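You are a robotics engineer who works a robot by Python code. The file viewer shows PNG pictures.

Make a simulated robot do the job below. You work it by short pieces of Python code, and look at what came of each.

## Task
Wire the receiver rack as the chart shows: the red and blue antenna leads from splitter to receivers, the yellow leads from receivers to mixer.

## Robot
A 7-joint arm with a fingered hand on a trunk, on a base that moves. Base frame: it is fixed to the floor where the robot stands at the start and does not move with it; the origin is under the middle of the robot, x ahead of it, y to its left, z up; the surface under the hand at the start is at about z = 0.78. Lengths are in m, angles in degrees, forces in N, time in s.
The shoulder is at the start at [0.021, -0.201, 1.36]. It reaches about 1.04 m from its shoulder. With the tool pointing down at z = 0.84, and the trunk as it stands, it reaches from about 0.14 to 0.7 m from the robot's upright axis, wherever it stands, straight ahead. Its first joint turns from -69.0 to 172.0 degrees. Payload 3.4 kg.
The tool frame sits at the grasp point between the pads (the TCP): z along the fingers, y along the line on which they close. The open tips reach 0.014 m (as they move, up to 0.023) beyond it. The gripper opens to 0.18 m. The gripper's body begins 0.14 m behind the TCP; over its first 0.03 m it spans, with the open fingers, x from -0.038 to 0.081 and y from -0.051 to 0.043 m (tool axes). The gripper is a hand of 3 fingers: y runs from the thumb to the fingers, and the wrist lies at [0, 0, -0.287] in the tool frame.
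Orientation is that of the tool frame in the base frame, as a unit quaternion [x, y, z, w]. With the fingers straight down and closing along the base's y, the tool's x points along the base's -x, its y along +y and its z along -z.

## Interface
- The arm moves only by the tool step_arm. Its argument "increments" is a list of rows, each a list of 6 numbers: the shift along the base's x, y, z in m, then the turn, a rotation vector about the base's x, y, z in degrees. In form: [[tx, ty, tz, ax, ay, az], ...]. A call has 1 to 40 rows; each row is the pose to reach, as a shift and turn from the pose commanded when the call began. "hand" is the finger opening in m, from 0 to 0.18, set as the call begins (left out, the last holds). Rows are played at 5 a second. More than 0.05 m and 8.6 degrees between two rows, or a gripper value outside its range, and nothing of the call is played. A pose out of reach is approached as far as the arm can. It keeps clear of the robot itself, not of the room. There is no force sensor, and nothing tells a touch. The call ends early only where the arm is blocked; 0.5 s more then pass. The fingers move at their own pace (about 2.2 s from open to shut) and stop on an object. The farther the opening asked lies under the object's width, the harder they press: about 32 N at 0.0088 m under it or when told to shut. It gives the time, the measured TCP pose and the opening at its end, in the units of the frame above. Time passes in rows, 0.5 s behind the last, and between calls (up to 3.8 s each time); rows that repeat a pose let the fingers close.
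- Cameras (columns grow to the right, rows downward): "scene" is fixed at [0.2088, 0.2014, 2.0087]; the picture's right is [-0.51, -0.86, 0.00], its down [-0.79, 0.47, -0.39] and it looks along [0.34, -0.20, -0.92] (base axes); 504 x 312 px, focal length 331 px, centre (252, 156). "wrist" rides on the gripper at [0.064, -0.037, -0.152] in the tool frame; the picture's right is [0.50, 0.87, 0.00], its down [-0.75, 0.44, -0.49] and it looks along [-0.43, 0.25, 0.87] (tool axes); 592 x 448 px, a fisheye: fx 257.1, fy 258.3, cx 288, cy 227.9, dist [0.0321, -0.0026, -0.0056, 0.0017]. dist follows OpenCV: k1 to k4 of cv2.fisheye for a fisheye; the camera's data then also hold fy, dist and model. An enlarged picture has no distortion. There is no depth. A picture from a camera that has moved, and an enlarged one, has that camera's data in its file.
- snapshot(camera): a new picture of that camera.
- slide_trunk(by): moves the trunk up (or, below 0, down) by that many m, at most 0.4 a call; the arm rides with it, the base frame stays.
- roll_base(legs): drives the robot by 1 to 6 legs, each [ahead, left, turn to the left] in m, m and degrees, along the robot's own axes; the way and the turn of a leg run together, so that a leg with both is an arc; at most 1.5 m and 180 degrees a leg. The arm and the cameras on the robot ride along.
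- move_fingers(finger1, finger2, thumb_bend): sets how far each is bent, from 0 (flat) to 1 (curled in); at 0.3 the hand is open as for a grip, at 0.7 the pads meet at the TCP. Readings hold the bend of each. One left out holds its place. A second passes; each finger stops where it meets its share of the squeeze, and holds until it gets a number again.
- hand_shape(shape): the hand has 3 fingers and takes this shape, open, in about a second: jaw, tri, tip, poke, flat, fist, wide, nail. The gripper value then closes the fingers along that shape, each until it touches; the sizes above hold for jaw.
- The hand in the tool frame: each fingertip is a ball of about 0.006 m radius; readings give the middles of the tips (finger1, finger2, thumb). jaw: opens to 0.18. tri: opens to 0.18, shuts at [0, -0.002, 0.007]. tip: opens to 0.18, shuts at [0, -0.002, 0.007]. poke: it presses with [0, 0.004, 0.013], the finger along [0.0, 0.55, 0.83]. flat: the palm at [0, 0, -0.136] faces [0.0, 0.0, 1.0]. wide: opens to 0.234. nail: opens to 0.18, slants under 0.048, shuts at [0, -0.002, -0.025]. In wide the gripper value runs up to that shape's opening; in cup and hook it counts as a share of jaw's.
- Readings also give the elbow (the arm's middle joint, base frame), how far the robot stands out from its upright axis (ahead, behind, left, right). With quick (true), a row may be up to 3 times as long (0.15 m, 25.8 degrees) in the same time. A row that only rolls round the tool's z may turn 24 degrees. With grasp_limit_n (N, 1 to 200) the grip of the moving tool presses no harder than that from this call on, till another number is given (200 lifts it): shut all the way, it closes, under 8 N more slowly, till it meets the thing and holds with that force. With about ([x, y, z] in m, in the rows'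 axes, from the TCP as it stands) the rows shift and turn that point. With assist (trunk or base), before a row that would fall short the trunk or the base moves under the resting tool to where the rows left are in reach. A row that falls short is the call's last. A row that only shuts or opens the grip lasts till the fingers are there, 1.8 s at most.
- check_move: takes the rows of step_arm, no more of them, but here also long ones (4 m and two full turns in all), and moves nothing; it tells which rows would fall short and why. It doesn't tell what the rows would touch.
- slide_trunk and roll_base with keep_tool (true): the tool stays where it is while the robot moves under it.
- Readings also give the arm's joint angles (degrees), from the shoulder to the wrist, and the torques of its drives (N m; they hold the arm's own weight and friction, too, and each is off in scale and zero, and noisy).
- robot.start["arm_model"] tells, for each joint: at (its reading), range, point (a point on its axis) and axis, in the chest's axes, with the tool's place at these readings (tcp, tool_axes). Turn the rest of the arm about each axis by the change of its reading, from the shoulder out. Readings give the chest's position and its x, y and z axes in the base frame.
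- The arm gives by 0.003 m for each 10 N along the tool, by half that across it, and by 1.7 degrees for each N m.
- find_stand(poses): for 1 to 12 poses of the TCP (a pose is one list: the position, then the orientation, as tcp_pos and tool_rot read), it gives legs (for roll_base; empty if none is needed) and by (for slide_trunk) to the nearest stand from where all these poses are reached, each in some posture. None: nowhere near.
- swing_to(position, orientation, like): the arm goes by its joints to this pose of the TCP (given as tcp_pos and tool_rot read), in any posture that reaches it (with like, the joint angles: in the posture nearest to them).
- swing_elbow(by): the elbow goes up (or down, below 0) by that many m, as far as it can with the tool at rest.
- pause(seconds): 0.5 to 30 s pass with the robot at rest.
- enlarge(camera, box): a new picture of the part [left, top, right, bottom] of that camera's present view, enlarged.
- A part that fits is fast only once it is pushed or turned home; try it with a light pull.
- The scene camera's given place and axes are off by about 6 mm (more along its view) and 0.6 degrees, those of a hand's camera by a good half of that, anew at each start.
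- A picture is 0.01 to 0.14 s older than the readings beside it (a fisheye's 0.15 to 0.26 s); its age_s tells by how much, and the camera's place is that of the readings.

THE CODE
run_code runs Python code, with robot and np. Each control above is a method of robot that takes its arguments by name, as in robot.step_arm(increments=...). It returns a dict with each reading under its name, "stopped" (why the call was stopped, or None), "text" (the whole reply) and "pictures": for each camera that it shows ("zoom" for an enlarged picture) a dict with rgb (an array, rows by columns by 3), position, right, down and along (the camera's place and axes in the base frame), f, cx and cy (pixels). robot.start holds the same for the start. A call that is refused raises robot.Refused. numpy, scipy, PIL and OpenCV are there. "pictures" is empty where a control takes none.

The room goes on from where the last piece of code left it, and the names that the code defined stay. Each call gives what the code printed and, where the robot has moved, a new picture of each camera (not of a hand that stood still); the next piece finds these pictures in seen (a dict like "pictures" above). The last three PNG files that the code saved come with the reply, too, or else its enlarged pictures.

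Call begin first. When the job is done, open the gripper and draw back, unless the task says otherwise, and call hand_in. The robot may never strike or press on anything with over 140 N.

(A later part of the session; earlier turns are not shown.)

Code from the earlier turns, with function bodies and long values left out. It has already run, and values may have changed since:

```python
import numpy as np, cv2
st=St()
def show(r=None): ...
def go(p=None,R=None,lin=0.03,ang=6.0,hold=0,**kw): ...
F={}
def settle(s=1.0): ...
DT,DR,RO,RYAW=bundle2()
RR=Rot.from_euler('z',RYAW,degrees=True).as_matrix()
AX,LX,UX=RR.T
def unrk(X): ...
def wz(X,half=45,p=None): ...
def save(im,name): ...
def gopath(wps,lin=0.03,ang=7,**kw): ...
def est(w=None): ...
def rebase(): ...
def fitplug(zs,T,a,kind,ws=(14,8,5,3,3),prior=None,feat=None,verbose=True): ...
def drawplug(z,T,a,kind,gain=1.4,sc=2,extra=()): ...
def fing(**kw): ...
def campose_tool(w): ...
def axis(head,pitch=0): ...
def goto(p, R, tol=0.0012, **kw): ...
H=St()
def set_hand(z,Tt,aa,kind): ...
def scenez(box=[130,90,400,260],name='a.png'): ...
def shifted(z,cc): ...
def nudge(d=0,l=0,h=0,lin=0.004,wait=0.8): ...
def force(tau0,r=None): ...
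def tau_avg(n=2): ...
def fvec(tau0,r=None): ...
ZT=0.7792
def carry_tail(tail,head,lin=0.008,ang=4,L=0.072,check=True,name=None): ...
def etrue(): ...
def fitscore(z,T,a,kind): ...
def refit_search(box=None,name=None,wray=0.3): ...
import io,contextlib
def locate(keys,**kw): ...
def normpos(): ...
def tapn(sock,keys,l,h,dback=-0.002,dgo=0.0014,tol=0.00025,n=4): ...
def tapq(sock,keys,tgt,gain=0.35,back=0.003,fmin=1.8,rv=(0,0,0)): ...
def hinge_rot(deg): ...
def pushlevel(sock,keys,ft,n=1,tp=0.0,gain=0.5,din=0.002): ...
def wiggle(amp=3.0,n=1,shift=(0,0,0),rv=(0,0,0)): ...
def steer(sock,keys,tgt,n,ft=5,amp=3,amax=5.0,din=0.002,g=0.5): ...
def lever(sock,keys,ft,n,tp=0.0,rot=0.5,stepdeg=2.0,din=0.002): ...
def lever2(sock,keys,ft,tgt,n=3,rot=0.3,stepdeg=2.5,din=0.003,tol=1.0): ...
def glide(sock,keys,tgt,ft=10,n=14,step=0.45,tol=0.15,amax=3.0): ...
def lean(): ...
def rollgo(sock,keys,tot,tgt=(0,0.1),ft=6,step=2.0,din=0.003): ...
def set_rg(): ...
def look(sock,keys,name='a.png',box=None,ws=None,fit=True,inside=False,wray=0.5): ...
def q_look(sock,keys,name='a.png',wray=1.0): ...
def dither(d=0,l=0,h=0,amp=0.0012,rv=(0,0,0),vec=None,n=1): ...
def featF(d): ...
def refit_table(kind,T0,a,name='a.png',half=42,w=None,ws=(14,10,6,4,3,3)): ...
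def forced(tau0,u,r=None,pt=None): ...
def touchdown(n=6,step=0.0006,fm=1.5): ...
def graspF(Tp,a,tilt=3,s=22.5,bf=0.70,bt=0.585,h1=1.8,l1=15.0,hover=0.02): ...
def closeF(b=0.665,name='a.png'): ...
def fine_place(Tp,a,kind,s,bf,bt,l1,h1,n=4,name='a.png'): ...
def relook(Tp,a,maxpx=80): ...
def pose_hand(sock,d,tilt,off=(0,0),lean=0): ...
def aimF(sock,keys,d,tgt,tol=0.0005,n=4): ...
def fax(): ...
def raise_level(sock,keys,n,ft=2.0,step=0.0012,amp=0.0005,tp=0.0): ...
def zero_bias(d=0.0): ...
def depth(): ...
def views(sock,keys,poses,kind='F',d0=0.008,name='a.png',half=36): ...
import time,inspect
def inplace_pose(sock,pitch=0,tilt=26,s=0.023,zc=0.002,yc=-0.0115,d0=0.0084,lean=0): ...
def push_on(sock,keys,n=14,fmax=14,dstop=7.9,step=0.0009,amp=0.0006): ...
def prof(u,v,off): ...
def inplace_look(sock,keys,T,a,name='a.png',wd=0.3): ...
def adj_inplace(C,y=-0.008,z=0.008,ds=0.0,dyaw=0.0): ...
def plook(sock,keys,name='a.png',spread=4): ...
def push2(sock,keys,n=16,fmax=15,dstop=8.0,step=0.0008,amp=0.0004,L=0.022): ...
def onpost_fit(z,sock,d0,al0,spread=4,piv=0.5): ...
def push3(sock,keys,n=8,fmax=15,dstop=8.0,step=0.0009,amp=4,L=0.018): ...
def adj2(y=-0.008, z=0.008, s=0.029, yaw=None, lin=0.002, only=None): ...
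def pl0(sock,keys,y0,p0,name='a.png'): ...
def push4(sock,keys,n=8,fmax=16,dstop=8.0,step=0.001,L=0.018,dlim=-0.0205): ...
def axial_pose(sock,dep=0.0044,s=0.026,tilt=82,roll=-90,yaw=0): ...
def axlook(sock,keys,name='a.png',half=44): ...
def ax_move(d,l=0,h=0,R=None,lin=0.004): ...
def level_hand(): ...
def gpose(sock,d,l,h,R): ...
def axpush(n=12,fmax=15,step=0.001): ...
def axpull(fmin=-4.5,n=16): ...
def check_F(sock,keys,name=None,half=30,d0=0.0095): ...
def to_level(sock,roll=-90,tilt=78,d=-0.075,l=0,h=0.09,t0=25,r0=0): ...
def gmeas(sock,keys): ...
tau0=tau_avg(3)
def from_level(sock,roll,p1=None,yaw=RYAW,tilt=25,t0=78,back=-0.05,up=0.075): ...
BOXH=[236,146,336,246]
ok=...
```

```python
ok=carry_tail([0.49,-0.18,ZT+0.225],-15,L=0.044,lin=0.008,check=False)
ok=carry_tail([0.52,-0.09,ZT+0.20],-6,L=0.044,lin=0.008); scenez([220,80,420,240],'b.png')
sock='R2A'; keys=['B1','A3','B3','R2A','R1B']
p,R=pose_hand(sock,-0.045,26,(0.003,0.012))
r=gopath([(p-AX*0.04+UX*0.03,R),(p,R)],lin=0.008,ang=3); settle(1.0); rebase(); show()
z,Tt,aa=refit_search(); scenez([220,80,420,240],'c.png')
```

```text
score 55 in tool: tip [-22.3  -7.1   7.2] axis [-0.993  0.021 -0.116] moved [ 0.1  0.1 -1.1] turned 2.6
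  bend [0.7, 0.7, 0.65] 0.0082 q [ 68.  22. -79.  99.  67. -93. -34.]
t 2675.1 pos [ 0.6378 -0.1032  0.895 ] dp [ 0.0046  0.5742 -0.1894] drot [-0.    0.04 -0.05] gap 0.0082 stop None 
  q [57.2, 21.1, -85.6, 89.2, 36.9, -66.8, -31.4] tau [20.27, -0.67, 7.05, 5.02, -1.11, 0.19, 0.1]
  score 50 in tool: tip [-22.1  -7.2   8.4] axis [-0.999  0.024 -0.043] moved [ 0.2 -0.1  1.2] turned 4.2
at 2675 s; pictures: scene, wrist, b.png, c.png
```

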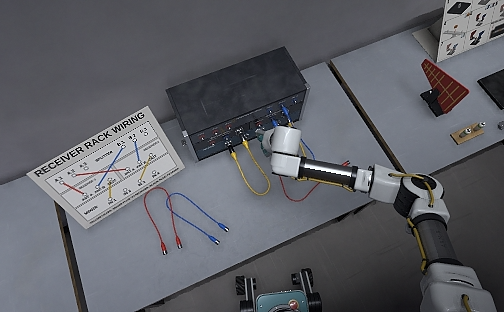

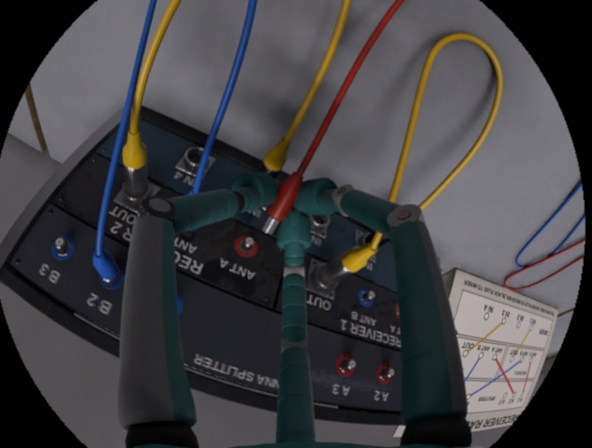

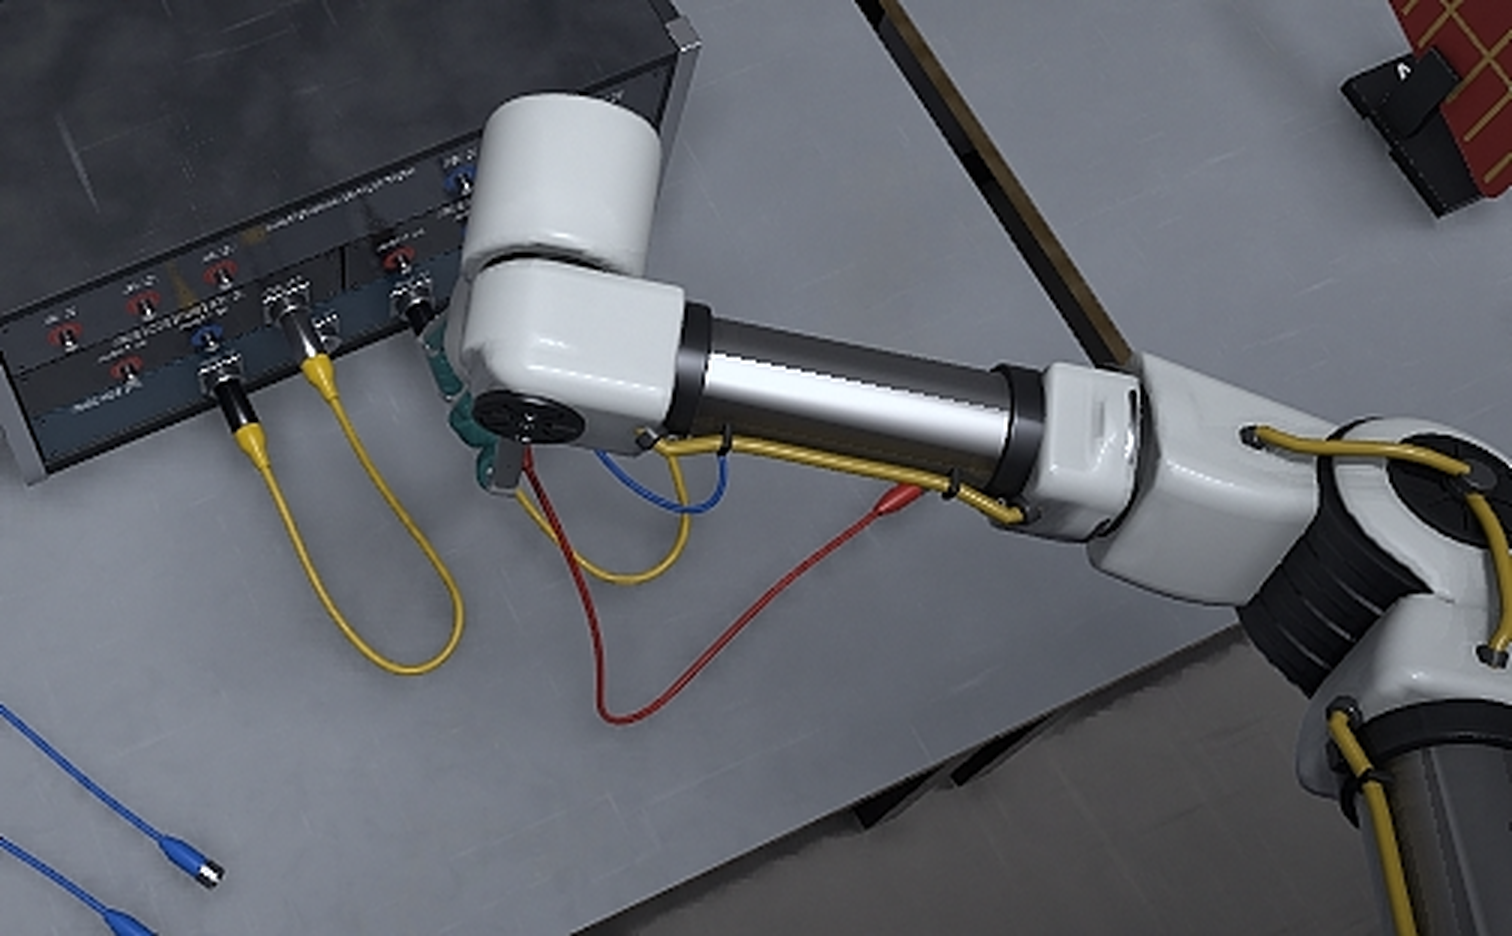

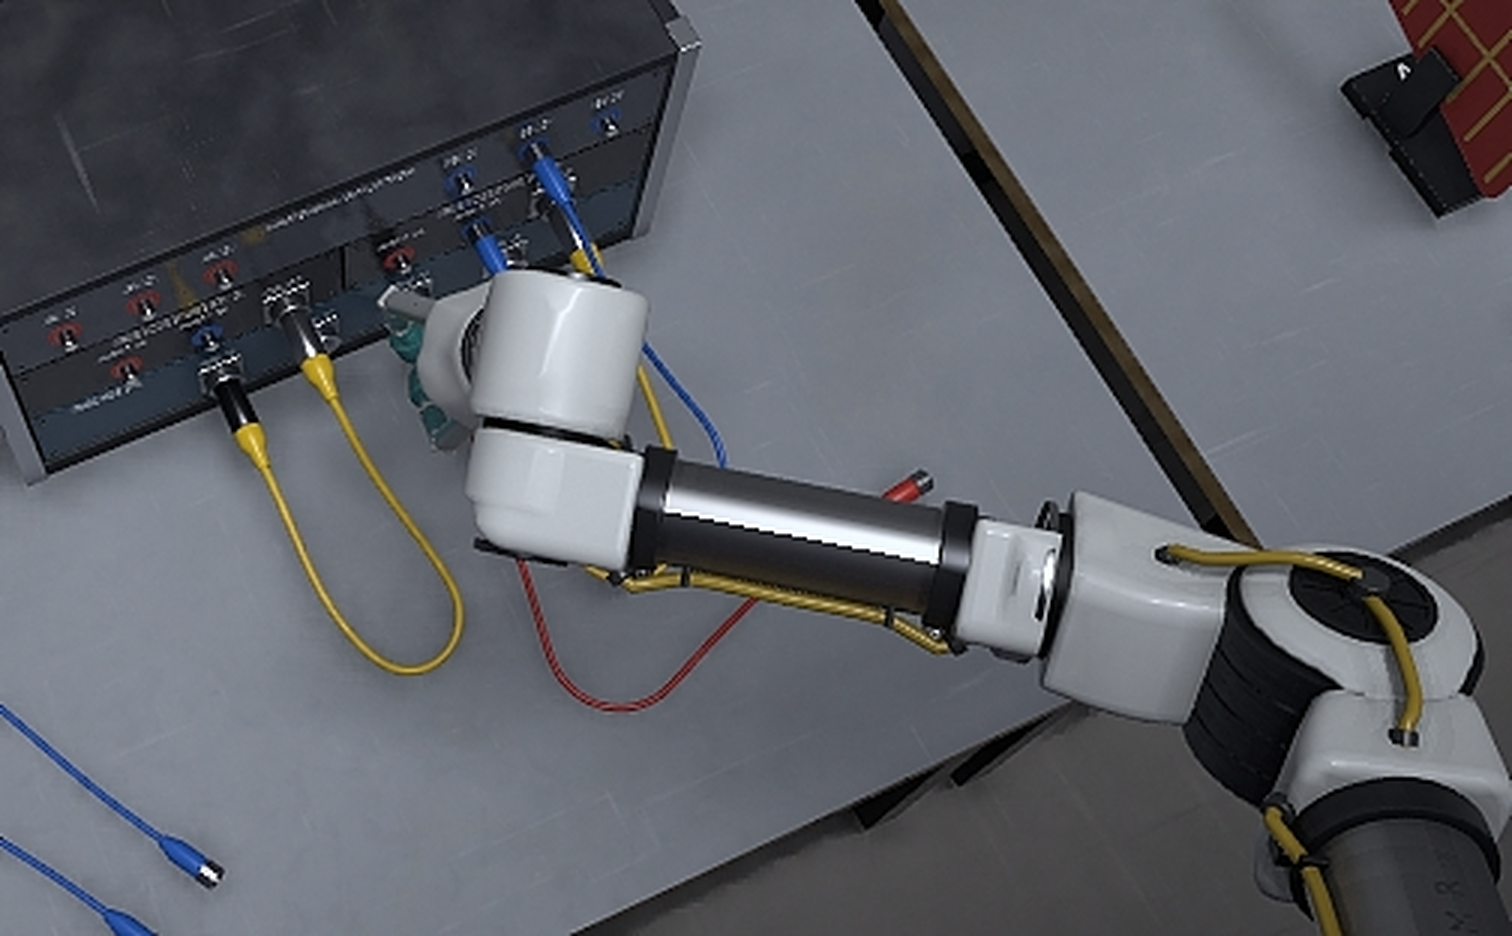

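```python
def approach_contact(sock,keys,tilt=26,bias=1.6,h0=-0.0015):
    global tau0,BOXH
    BOXH=[232,158,332,258]; H.rg=None; H.bias=bias
    p,R=pose_hand(sock,-0.012,tilt); goto(p,R,lin=0.008); rebase()
    rs=[]
    for i in range(2):
        with contextlib.redirect_stdout(io.StringIO()): look(sock,keys,None)
        H.sg=0.0225; set_rg(); rs.append(H.rg); H.rg=None; print(H.loc.strip(),(H.Tt*1000).round(1),H.at.round(3),round(rs[-1]*1000,2),round(H.sc))
    H.rg=np.mean(rs); k2=[k for k in keys if k!=sock]
    aimF(sock,k2,-0.004,(0,h0)); tau0=tau_avg(3); p0=np.degrees(np.arcsin(H.al[2]))
    for i in range(10):
        e=etrue(); nudge(d=0.0009,l=-0.5*e[1] if e[0]<-0.0015 else 0,wait=0.5); e,al=q_look(sock,k2)
        if fax()>1.5 or np.degrees(np.arcsin(H.al[2]))>p0+4: break
    return k2
t0=time.time(); k2=approach_contact(sock,['A3','R2A','B1','R1B']); print(time.time()-t0,H.loc)
```

```text
cam corr (d,l,h) [ 0.52 -0.86  1.65] {'A3': 0.11, 'R2A': 0.14} [-22.3  -7.2   8.1] [-0.998  0.019 -0.067] 171.12 47
cam corr (d,l,h) [ 0.52 -0.86  1.65] {'A3': 0.11, 'R2A': 0.14} [-22.3  -7.2   8. ] [-0.998  0.019 -0.065] 170.99 49
   aim [-9.63  0.11  1.09] [-0.4 29.8] 0 47
   aim [-6.12 -2.   -0.7 ] [-0.5 30.2] 0 47
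   aim [-2.54  0.54 -1.91] [-0.4 29.8] 0 49
   aim [-4.25 -0.35 -1.41] [-0.4 29.6] 0 47
e [-4.38 -0.45 -1.29] norm [ 0.35 -4.43] y/p [-0.5 28.7] F 0.3 fv [ 0.3  0.1 -0. ] eff -4.0 cc 0 sc 47 fx [6.9, -5.3]
e [-3.72 -1.26 -1.34] norm [-0.59 -4.  ] y/p [-0.6 28.8] F 0.2 fv [-0.2  0.   0.5] eff -4.1 cc 0 sc 45 fx [6.9, -5.3]
e [-2.13  0.29 -1.08] norm [ 0.68 -2.6 ] y/p [-0.4 28.5] F 0.3 fv [ 1.  -0.1 -0.8] eff -3.7 cc 0 sc 53 fx [6.9, -5.3]
e [-0.57  0.61 -1.76] norm [ 0.71 -2.17] y/p [-0.3 28. ] F 0.1 fv [ 0.2 -0.2 -0. ] eff -3.2 cc 0 sc 52 fx [6.9, -5.3]
e [-0.56  0.59 -1.84] norm [ 0.69 -2.24] y/p [-0.3 28. ] F 0.4 fv [ 0.5  0.  -0.1] eff -3.2 cc 0 sc 51 fx [6.9, -5.3]
e [ 0.23 -0.12 -1.98] norm [-0.16 -1.82] y/p [-0.4 28.3] F 0.1 fv [-0.9  0.1  1.1] eff -3.6 cc 0 sc 52 fx [6.9, -5.3]
e [ 2.07  0.7  -1.37] norm [0.32 0.11] y/p [-1. 30.] F 2.7 fv [2.5 0.2 0.3] eff -5.5 cc 0 sc 49 fx [6.9, -4.7]
247.8455102443695   cam corr (d,l,h) [ 0.5  -0.42  0.36] {'A3': 0.01}
at 2692 s; pictures: scene, wrist, a.png
```

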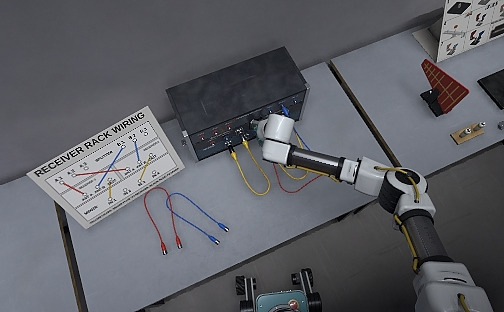

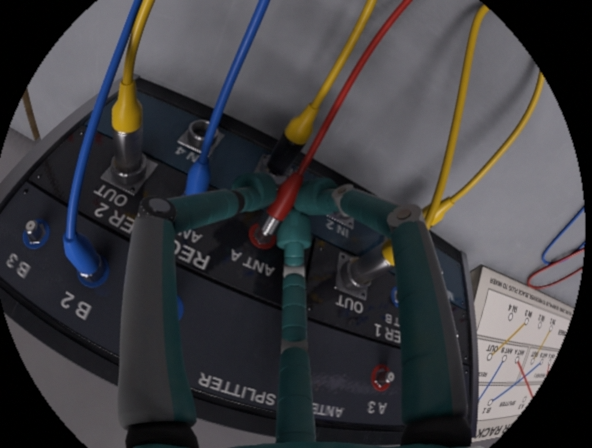

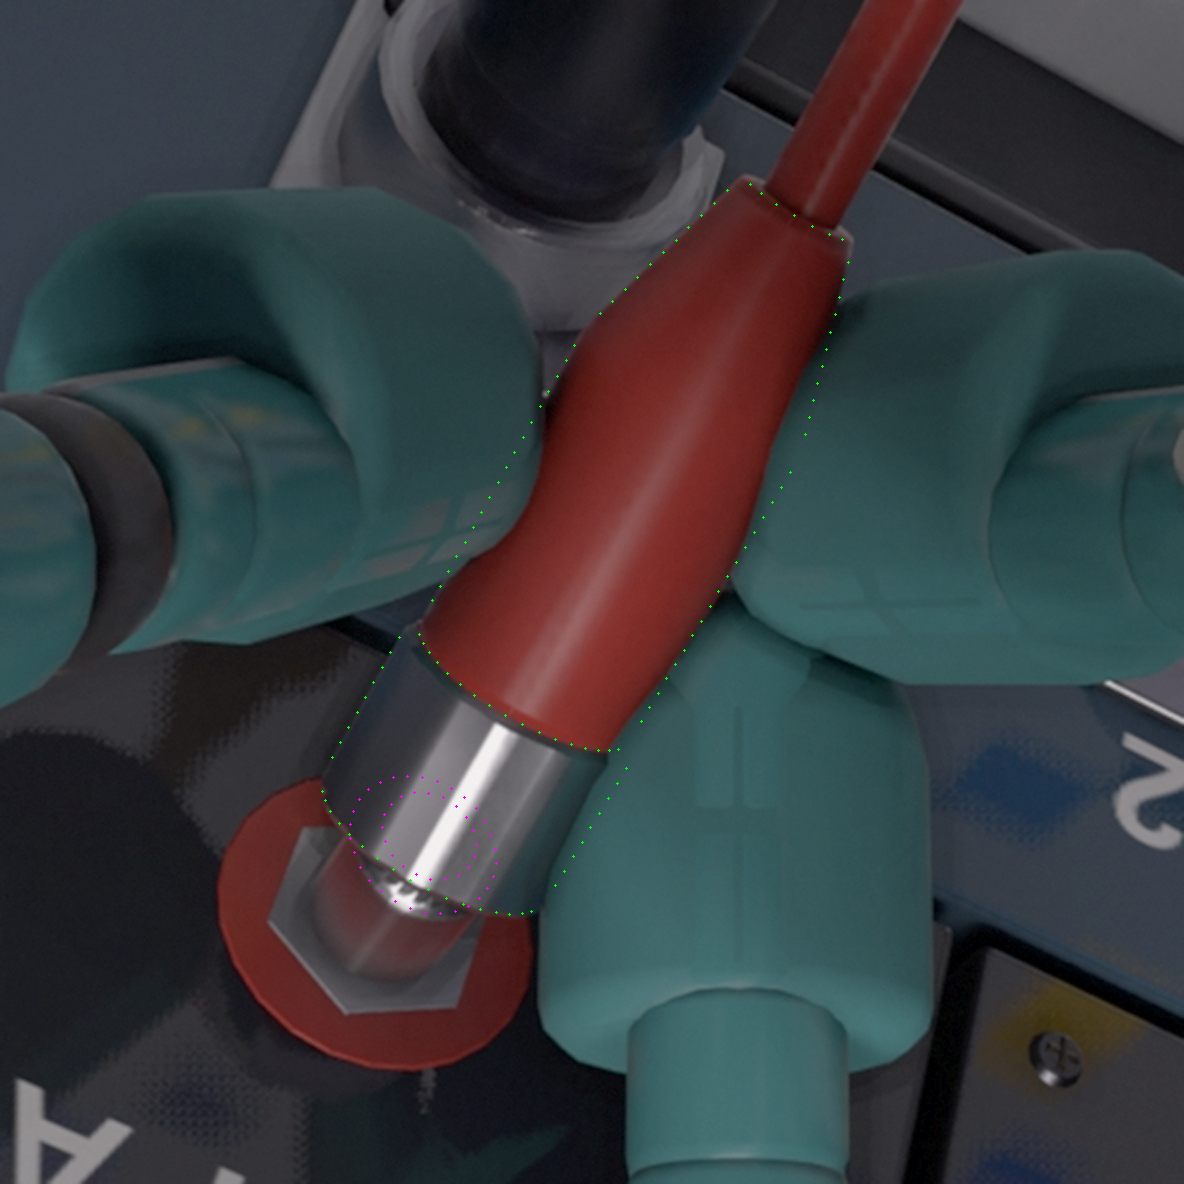

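```python
k2=['A3']; t0=time.time(); print(raise_level(sock,k2,12,ft=2.3,step=0.0015),time.time()-t0)
```

```text
e [ 1.25 -0.14 -0.84] norm [-0.36  0.06] y/p [-1.7 28.7] F 3.5 fv [2.5 0.8 1. ] eff -4.0 cc 0 sc 50 fx [6.9, -4.7]
e [ 1.97 -0.27 -0.64] norm [-0.62  0.79] y/p [-1.2 25.4] F 4.2 fv [2.3 0.5 2.3] eff -0.3 cc 0 sc 50 fx [6.9, -4.7]
e [ 2.09 -0.11 -0.36] norm [-0.48  1.17] y/p [-1.4 21.9] F 1.4 fv [-0.   0.7  1.5] eff 3.5 cc 0 sc 52 fx [6.9, -5.3]
e [ 2.45 -0.02 -0.27] norm [-0.46  1.53] y/p [-0.3 19.7] F 3.7 fv [1.9 0.1 2.2] eff 5.9 cc 0 sc 49 fx [6.9, -5.0]
e [ 2.52 -0.15 -0.21] norm [-0.6   1.69] y/p [-0.5 15.3] F 4.3 fv [ 2.6 -0.1  2.3] eff 10.5 cc 0 sc 49 fx [6.9, -4.6]
e [ 2.73 -0.17 -0.08] norm [-0.66  1.99] y/p [ 0.5 12.3] F 3.5 fv [ 2.4 -0.5  1.6] eff 13.5 cc 0 sc 45 fx [6.9, -4.6]
e [ 1.67 -1.16  0.18] norm [-1.47  1.46] y/p [0.7 9.6] F 3.0 fv [1.  0.  2.6] eff 16.3 cc 0 sc 43 fx [7.1, -4.6]
e [ 2.69 -0.05 -0.52] norm [-0.55  1.57] y/p [1.7 6. ] F 4.6 fv [ 3.8 -0.2  1.1] eff 19.9 cc 0 sc 38 fx [7.5, -4.6]
e [ 2.21 -0.9   0.16] norm [-1.31  1.89] y/p [0.  3.8] F 3.6 fv [1.4 0.6 2.7] eff 22.2 cc 0 sc 41 fx [7.5, -5.4]
e [ 2.56  0.14 -0.12] norm [-0.31  1.91] y/p [-1.  -0.3] F 2.1 fv [1.3 0.3 0.9] eff 26.3 cc 0 sc 36 fx [7.2, -5.4]
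2 164.89781641960144
at 2711 s; pictures: scene, wrist, a.png
```

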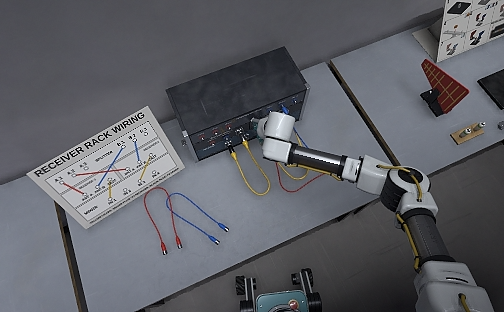

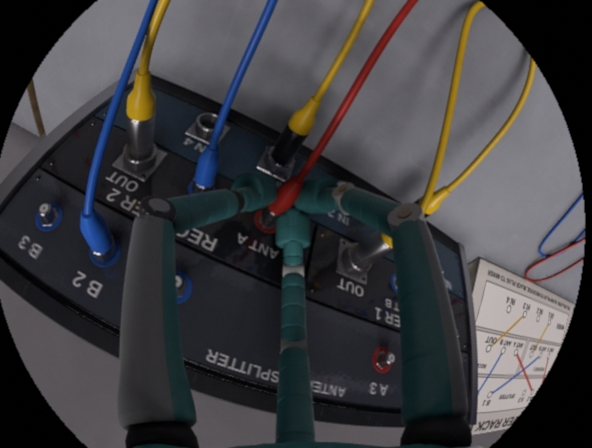

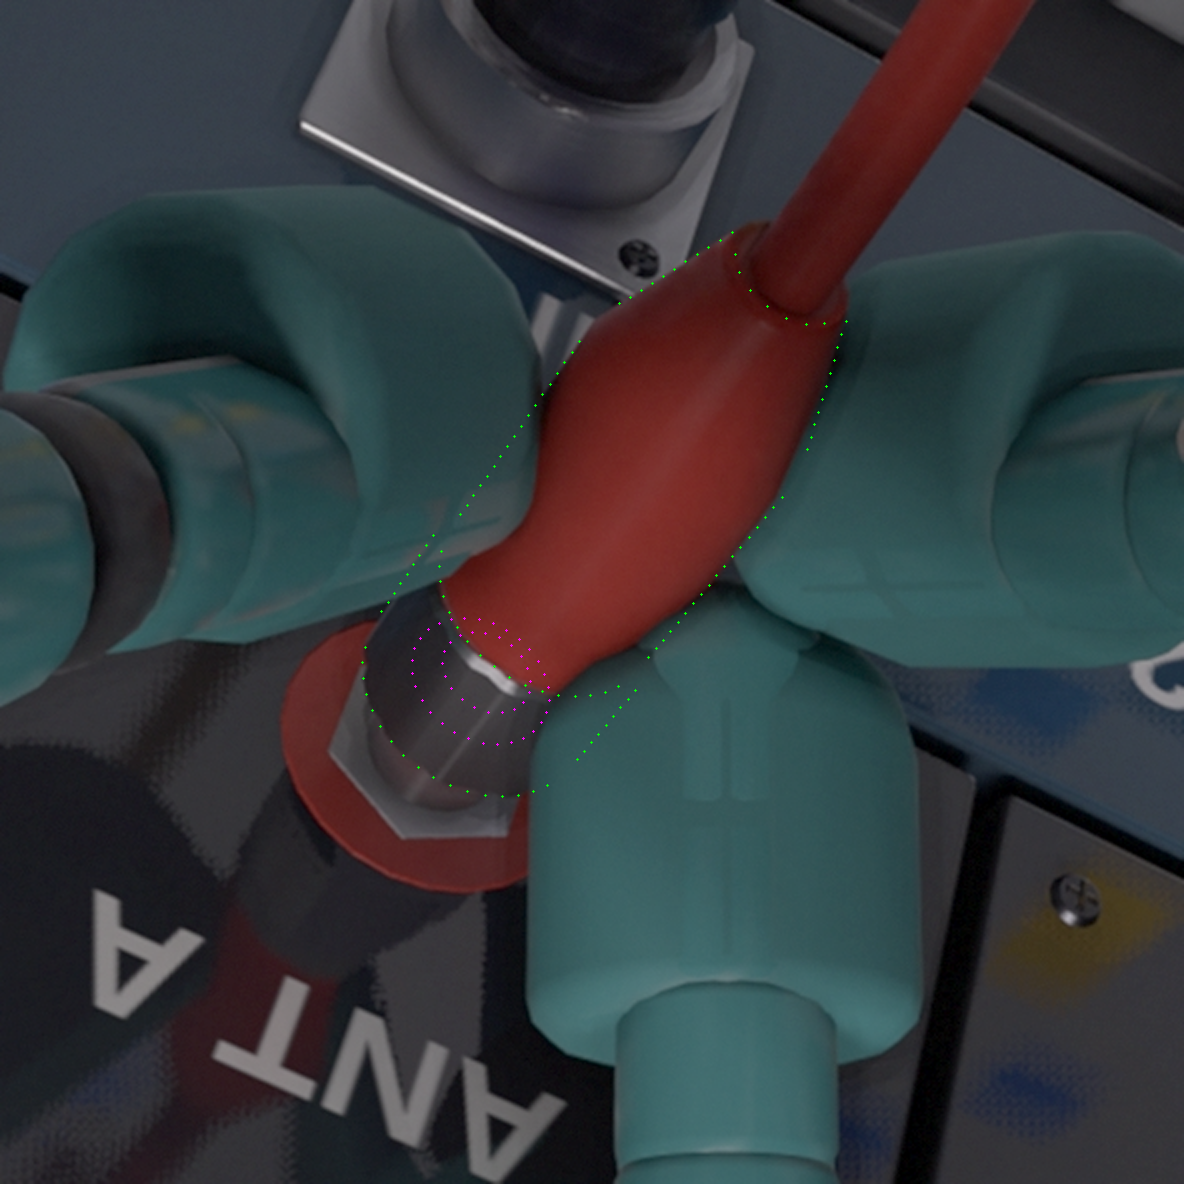

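```python
def push_part(sock,keys,n=8,fmax=8.0,dstop=5.4,step=0.001,amp=0.0006):
    s0=(H.Tt-np.array([0,0,0.008]))@H.at
    for i in range(n):
        al=np.degrees(np.arcsin(H.al[1:]))
        dither(d=step,l=float(np.clip(np.radians(al[0])*0.015,-0.0005,0.0005)),h=float(np.clip(np.radians(al[1]+0.5)*0.015,-0.0006,0.0006)),amp=amp)
        e,al=q_look(sock,keys); s=(H.Tt-np.array([0,0,0.008]))@H.at; td=(est()[0]-F[sock])@AX*1000; print('      depth %.2f s %.1f tcp d %.1f'%(depth(),s*1000,td))
        if depth()>dstop: return 1
        if fax()>fmax or H.sc<20 or abs(al).max()>6 or abs(e[1])>0.0015 or s<s0-0.0018 or td>-20.3: return -1
    return 0
print(push_part(sock,k2))
```

```text
e [ 2.62  0.19 -0.16] norm [-0.29  1.93] y/p [0.1 0.5] F 2.1 fv [1.1 0.3 1.2] eff 25.6 cc 0 sc 39 fx [7.2, -5.4]
      depth 2.43 s 21.4 tcp d -24.2
e [ 2.07 -0.59  0.08] norm [-0.96  1.74] y/p [-0.5  0.7] F 4.1 fv [ 3.6 -0.   0.6] eff 25.2 cc 0 sc 32 fx [7.2, -3.8]
      depth 2.17 s 21.3 tcp d -23.8
e [ 2.46 -0.72  0.01] norm [-1.17  1.99] y/p [-0.2 -0.4] F 4.6 fv [3.9 0.1 1. ] eff 26.4 cc 0 sc 36 fx [7.8, -3.8]
      depth 2.48 s 21.1 tcp d -23.7
e [ 3.97 -0.3  -0.14] norm [-1.03  3.07] y/p [ 0.9 -0.8] F 5.2 fv [4.8 0.5 0.4] eff 26.7 cc 0 sc 33 fx [7.8, -3.8]
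      depth 3.79 s 20.9 tcp d -22.1
e [ 4.34 -0.26 -0.16] norm [-1.05  3.35] y/p [0.7 0.3] F 5.8 fv [4.6 1.1 1.2] eff 25.6 cc 0 sc 32 fx [7.8, -3.8]
      depth 4.15 s 20.7 tcp d -21.2
e [ 4.37 -0.37 -0.14] norm [-1.15  3.4 ] y/p [-0.1 -0.3] F 6.8 fv [6.  0.9 0.7] eff 26.2 cc 0 sc 31 fx [7.8, -3.8]
      depth 4.20 s 20.7 tcp d -20.8
e [ 4.94 -0.11 -0.27] norm [-0.99  3.76] y/p [-0.   0.7] F 8.1 fv [ 7.9  1.  -0.1] eff 24.9 cc 0 sc 36 fx [7.8, -2.5]
      depth 4.61 s 20.3 tcp d -19.9
-1
at 2724 s; pictures: scene, wrist, a.png
```

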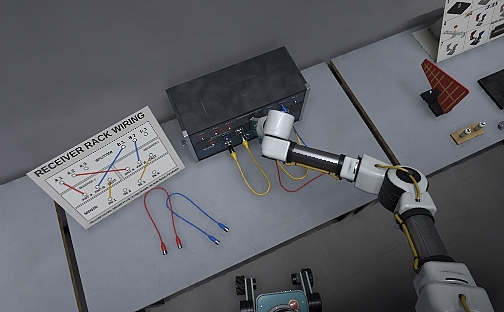

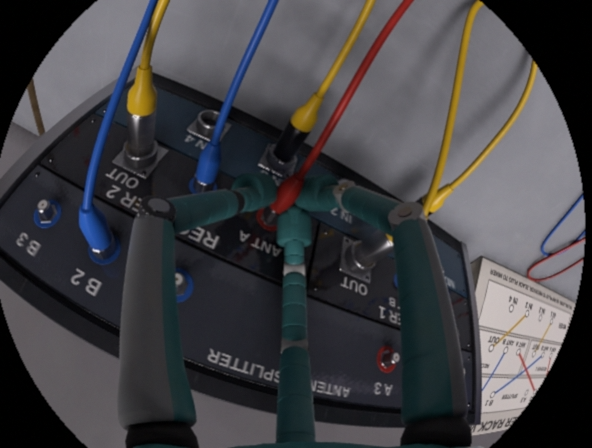

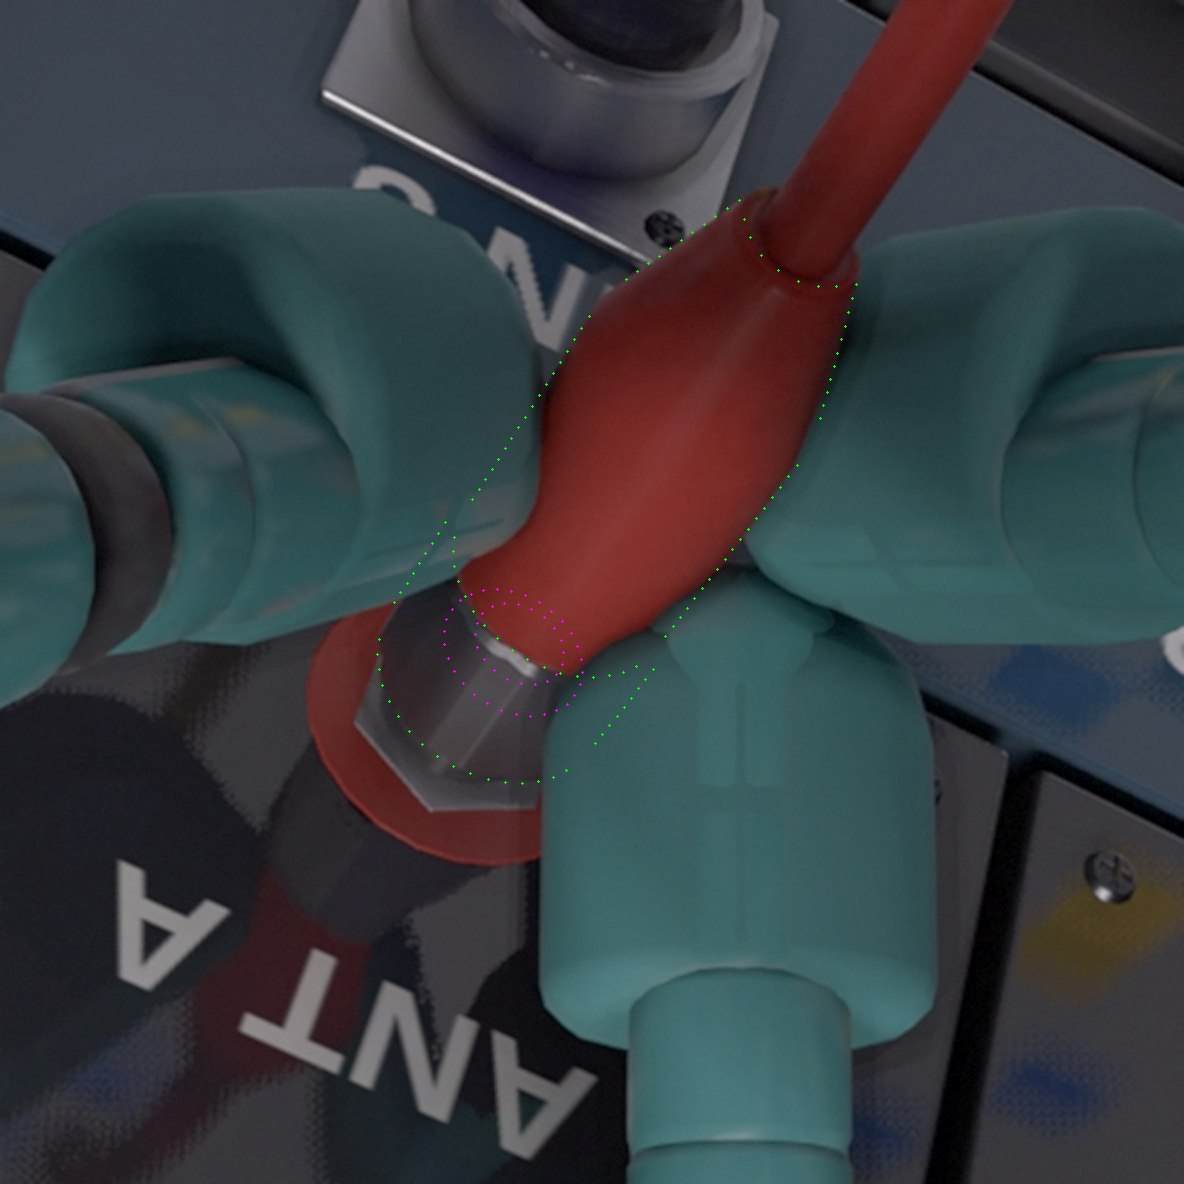

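```python
def ease_release(sock,keys):
    for i in range(5):
        if fax()<2.5: break
        nudge(d=-0.0009,wait=0.5)
    print('eased',round(fax(),1),(est()[0]-F[sock])@AX*1000)
    H.rg=None; d=depth()/1000
    fing(finger1=0.685,finger2=0.69,thumb_bend=0.61); nudge(d=-0.003,l=0.003,wait=1.5)
    H.e=np.array([min(d,0.0045),0,0]); return pl0(sock,keys,0,2)
e,al=ease_release(sock,['A3','B1']); settle(3); e,al=pl0(sock,['A3','B1'],al[0],al[1])
```

```text
eased 1.0 -21.882947537531965
bend [0.68, 0.69, 0.61] gap 0.0198 tips [[9.6, 5.5, 6.7], [-7.0, 5.0, 6.7], [0.0, -26.8, 6.9]]
e [4.67 0.11 0.02] dep 4.70 y/p [ 0.4 -1.5] yz [-10.9  13.5] s 25.7 sc 88 cc 2 F 0.1 [ 0.2 -0.1 -0.1] tips [  9.6   5.5  -7.    5.    0.  -26.8] tcp d -24.5
e [4.71 0.11 0.01] dep 4.72 y/p [ 0.4 -1.4] yz [-10.9  13.6] s 25.8 sc 86 cc 2 F 0.2 [ 0.2 -0.2  0.1] tips [  9.6   5.5  -7.    5.    0.  -26.8] tcp d -24.5
at 2735 s; pictures: scene, wrist, a.png
```

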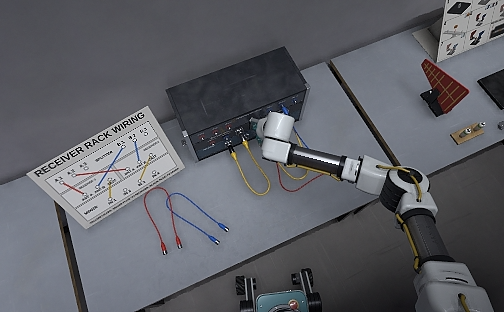

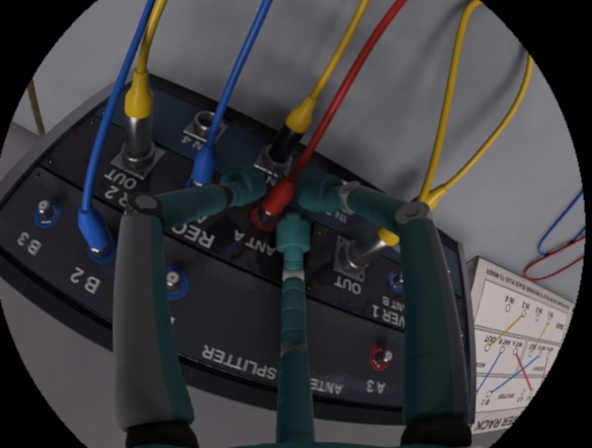

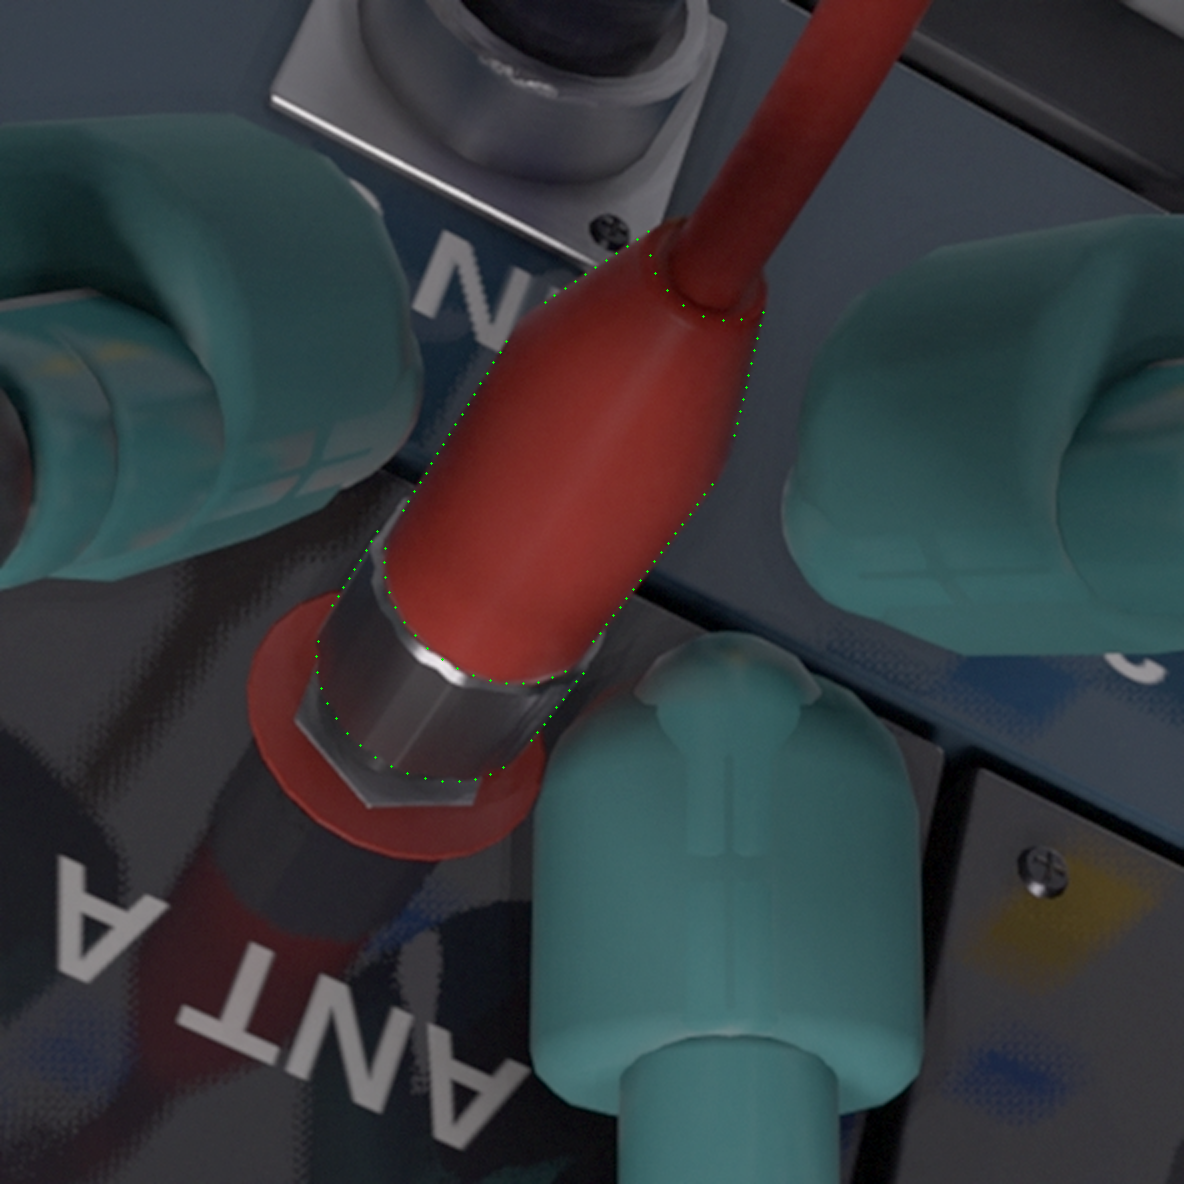

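```python
def side_retreat():
    tz=st.R.apply([0,0,1]); go(st.p-tz*0.03-AX*0.003,lin=0.008); go(st.p-tz*0.035-AX*0.015,lin=0.015)
def ax_approach(sock,keys,roll=-90,tilt=80,s=0.026,t0=26,pre=None):
    global tau0
    dep=H.e[0]; al=H.al.copy()
    to_level(sock,roll,tilt,d=-0.075,l=0,h=0.075,t0=t0); fing(finger1=0.63,finger2=0.63,thumb_bend=0.63); R=st.R
    goto(*gpose(sock,-0.056,0,0.03,R),lin=0.008); tau0=tau_avg(1); gmeas(sock,keys)
    ax_move(-0.052,0,0.0); axlook(sock,keys,None)
    a=H.al; ax_move(H.e[0]-s,-a[1]*(s-0.002),-a[2]*(s-0.002)); axlook(sock,keys)
    a=H.al; t=np.array([H.e[0]-s,-a[1]*(s-0.002),-a[2]*(s-0.002)])
    if np.linalg.norm((H.g-t)[1:])>0.0009: ax_move(*t); axlook(sock,keys)
side_retreat(); keys=['B1','A3','B3']
ax_approach(sock,keys,roll=-70)
```

```text
t 2742.0 pos [ 0.623  -0.1139  0.9645] dp [ 0.3238  0.7464 -0.3756] drot [ 0.04 -0.06  0.04] gap 0.019 stop None 
  q [49.6, 32.6, -103.6, 88.3, -50.8, -54.0, -37.5] tau [16.4, 1.24, 5.89, 5.3, -0.42, -0.48, 0.05]
bend [0.63, 0.63, 0.63] gap 0.023 tips [[18.5, 11.3, 7.2], [-19.4, 11.1, 7.5], [-0.3, -21.6, 7.2]]
g [-56.6  -0.   28.6] (d,l,h) [ 0.16  0.48 -0.84] {'B1': 0.16, 'A3': 0.17}
e [ 4.66 -0.2   0.06] y/p [ 0.  -1.8] tips centre (d,l,h) [-51.8  -0.5  -1.1] s 56.4 sc 61 (d,l,h) [-0.18  0.18 -1.27] {'B1': 0.18, 'A3': 0.16} F 1.1 [ 0.3 -0.5 -0.4]
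e [ 4.62 -0.19  0.04] y/p [-0.2 -1.8] tips centre (d,l,h) [-21.    0.4   2.3] s 25.7 sc 67 (d,l,h) [ 0.69 -0.09 -1.34] {'B1': 0.01, 'A3': 0.03} F 1.2 [ 0.7 -0.6 -0.6]
e [ 4.56 -0.18  0.06] y/p [-0.3 -1.7] tips centre (d,l,h) [-21.5  -0.3  -0.1] s 26.0 sc 61 (d,l,h) [ 0.25  0.68 -1.71] {'B1': 0.02, 'A3': 0.01} F 2.4 [ 1.9 -0.5 -0.5]
at 2753 s; pictures: scene, wrist, a.png
```

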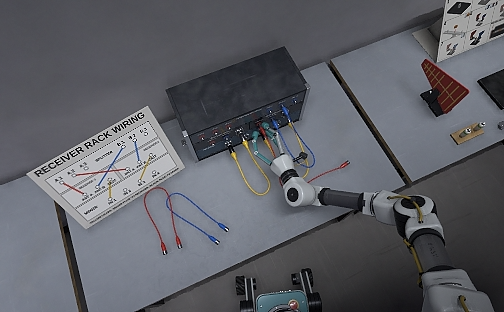

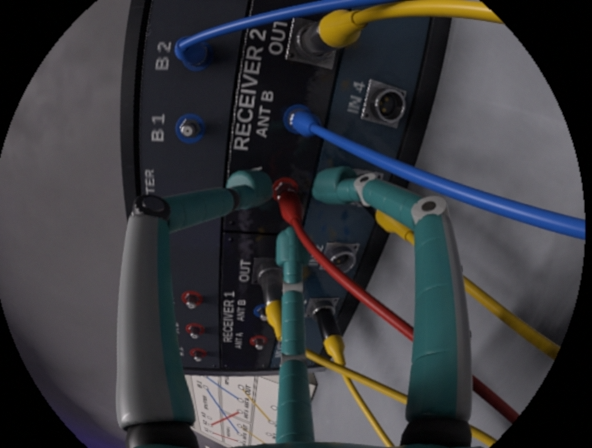

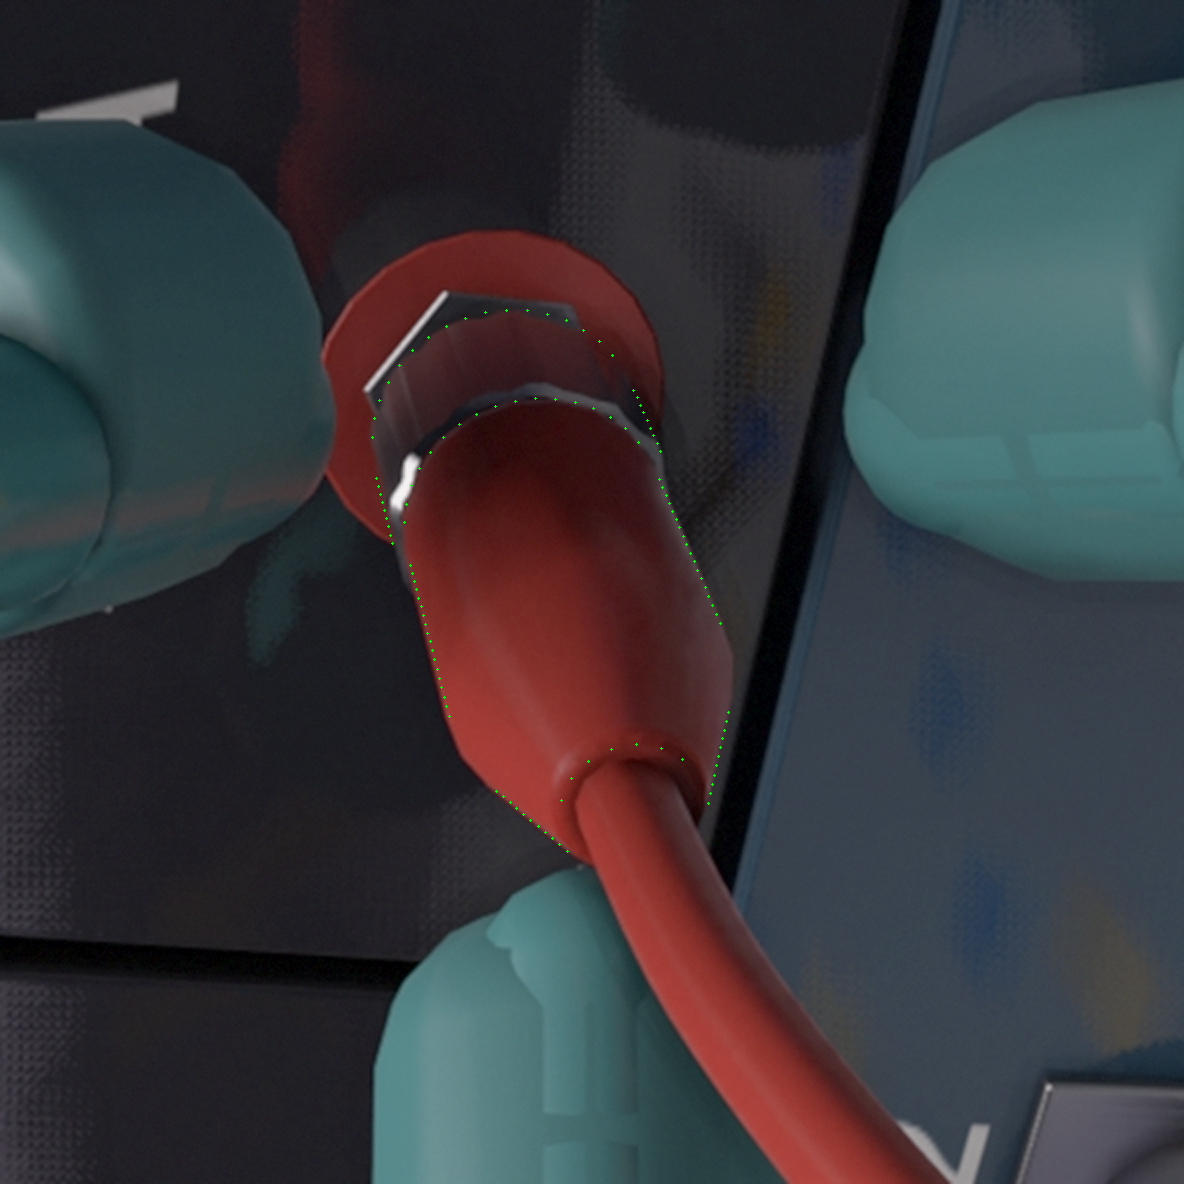

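```python
def axfit2(sock,keys,name='a.png',cands=((0,0),(0,4),(0,-3),(3,1),(-3,1))):
    with contextlib.redirect_stdout(io.StringIO()): cc=locate(keys)
    d0=H.e[0]; al0=np.degrees(np.arcsin(H.al[1:])); z=shifted(wz(F[sock]+AX*(d0-0.02),44),cc); out=[]
    pr=lambda T,a_:list((RR.T@(T-a_*d0*0.5-(F[sock]+AX*d0*0.5)))*1000*[2.5,6,6])
    for dy,dp in cands:
        a=axis(RYAW+al0[0]+dy,al0[1]+dp); T=F[sock]+AX*d0*0.5+a*d0*0.5
        Tt,aa=fitplug([z],T,a,'F',ws=(14,8,4,3),verbose=False,prior=pr); out.append((fitscore(z,Tt,aa,'F'),Tt,aa))
    s,Tt,aa=max(out,key=lambda o:o[0]); set_hand(z,Tt,aa,'F'); H.z=z; H.e=unrk(Tt)-unrk(F[sock]); H.al=RR.T@aa; H.sc=s
    p,R=campose_tool(z); G=p+R.apply([0,0,0.0073]); H.g=unrk(G)-unrk(F[sock])
    print('e',(H.e*1000).round(2),'y/p',np.degrees(H.al[1:]).round(1),'g',(H.g*1000).round(1),'s %.1f'%((Tt-G)@aa*1000),'sc',[round(o[0]) for o in out],'F %.1f'%force(tau0),fvec(tau0).round(1))
    if name: save(drawplug(z,Tt,aa,'F'),name)
keys=['B1','A3']; tau0=tau_avg(3)
fing(finger1=0.665,finger2=0.665,thumb_bend=0.662); fing(finger1=0.71,finger2=0.71,thumb_bend=0.695); settle(0.5)
axfit2(sock,keys,'b.png')
if abs(np.degrees(H.al[1:])).max()>2.5: level_hand()
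axpush(n=14,fmax=15.5); H.e=np.array([0.0095,0,0]); axfit2(sock,keys)
```

```text
bend [0.66, 0.66, 0.66] gap 0.0115 tips [[13.1, 7.1, 7.2], [-14.6, 7.7, 6.6], [-0.1, -14.6, 7.5]]
bend [0.68, 0.68, 0.69] gap 0.0036 tips [[9.1, 5.2, 7.9], [-8.6, 5.5, 8.6], [0.5, -11.5, 8.7]]
e [ 4.5  -0.11 -0.05] y/p [-1.3  0.4] g [-22.3  -0.5   0.2] s 26.8 sc [26, 27, 12, 22, 27] F -0.2 [ 0.9  0.1 -0.5]
push g:F/fv -21.0:2.3/4.4 -21.0:1.3/3.5 -21.2:3.4/5.5 -20.9:4.3/6.3 -20.4:6.3/8.5 -20.4:6.8/9.6 -18.1:7.1/10.5 -16.5:5.9/8.1 -16.0:3.9/7.8 -15.7:4.4/8.1 -15.7:4.5/11.0 -14.5:3.8/12.6 -14.5:4.7/13.0 -13.9:6.3/15.4 [15.4  1.4 -3.3] [  9.1   5.2   7.9  -7.7   5.7   7.9  -0.8 -10.9   7.7]
e [ 9.5  -0.15  0.24] y/p [-2.2  2.6] g [-15.    0.1  -0.2] s 24.5 sc [28, 28, 14, 25, 27] F 6.4 [15.4  1.4 -3.2]
at 2778 s; pictures: scene, wrist, b.png, a.png
```

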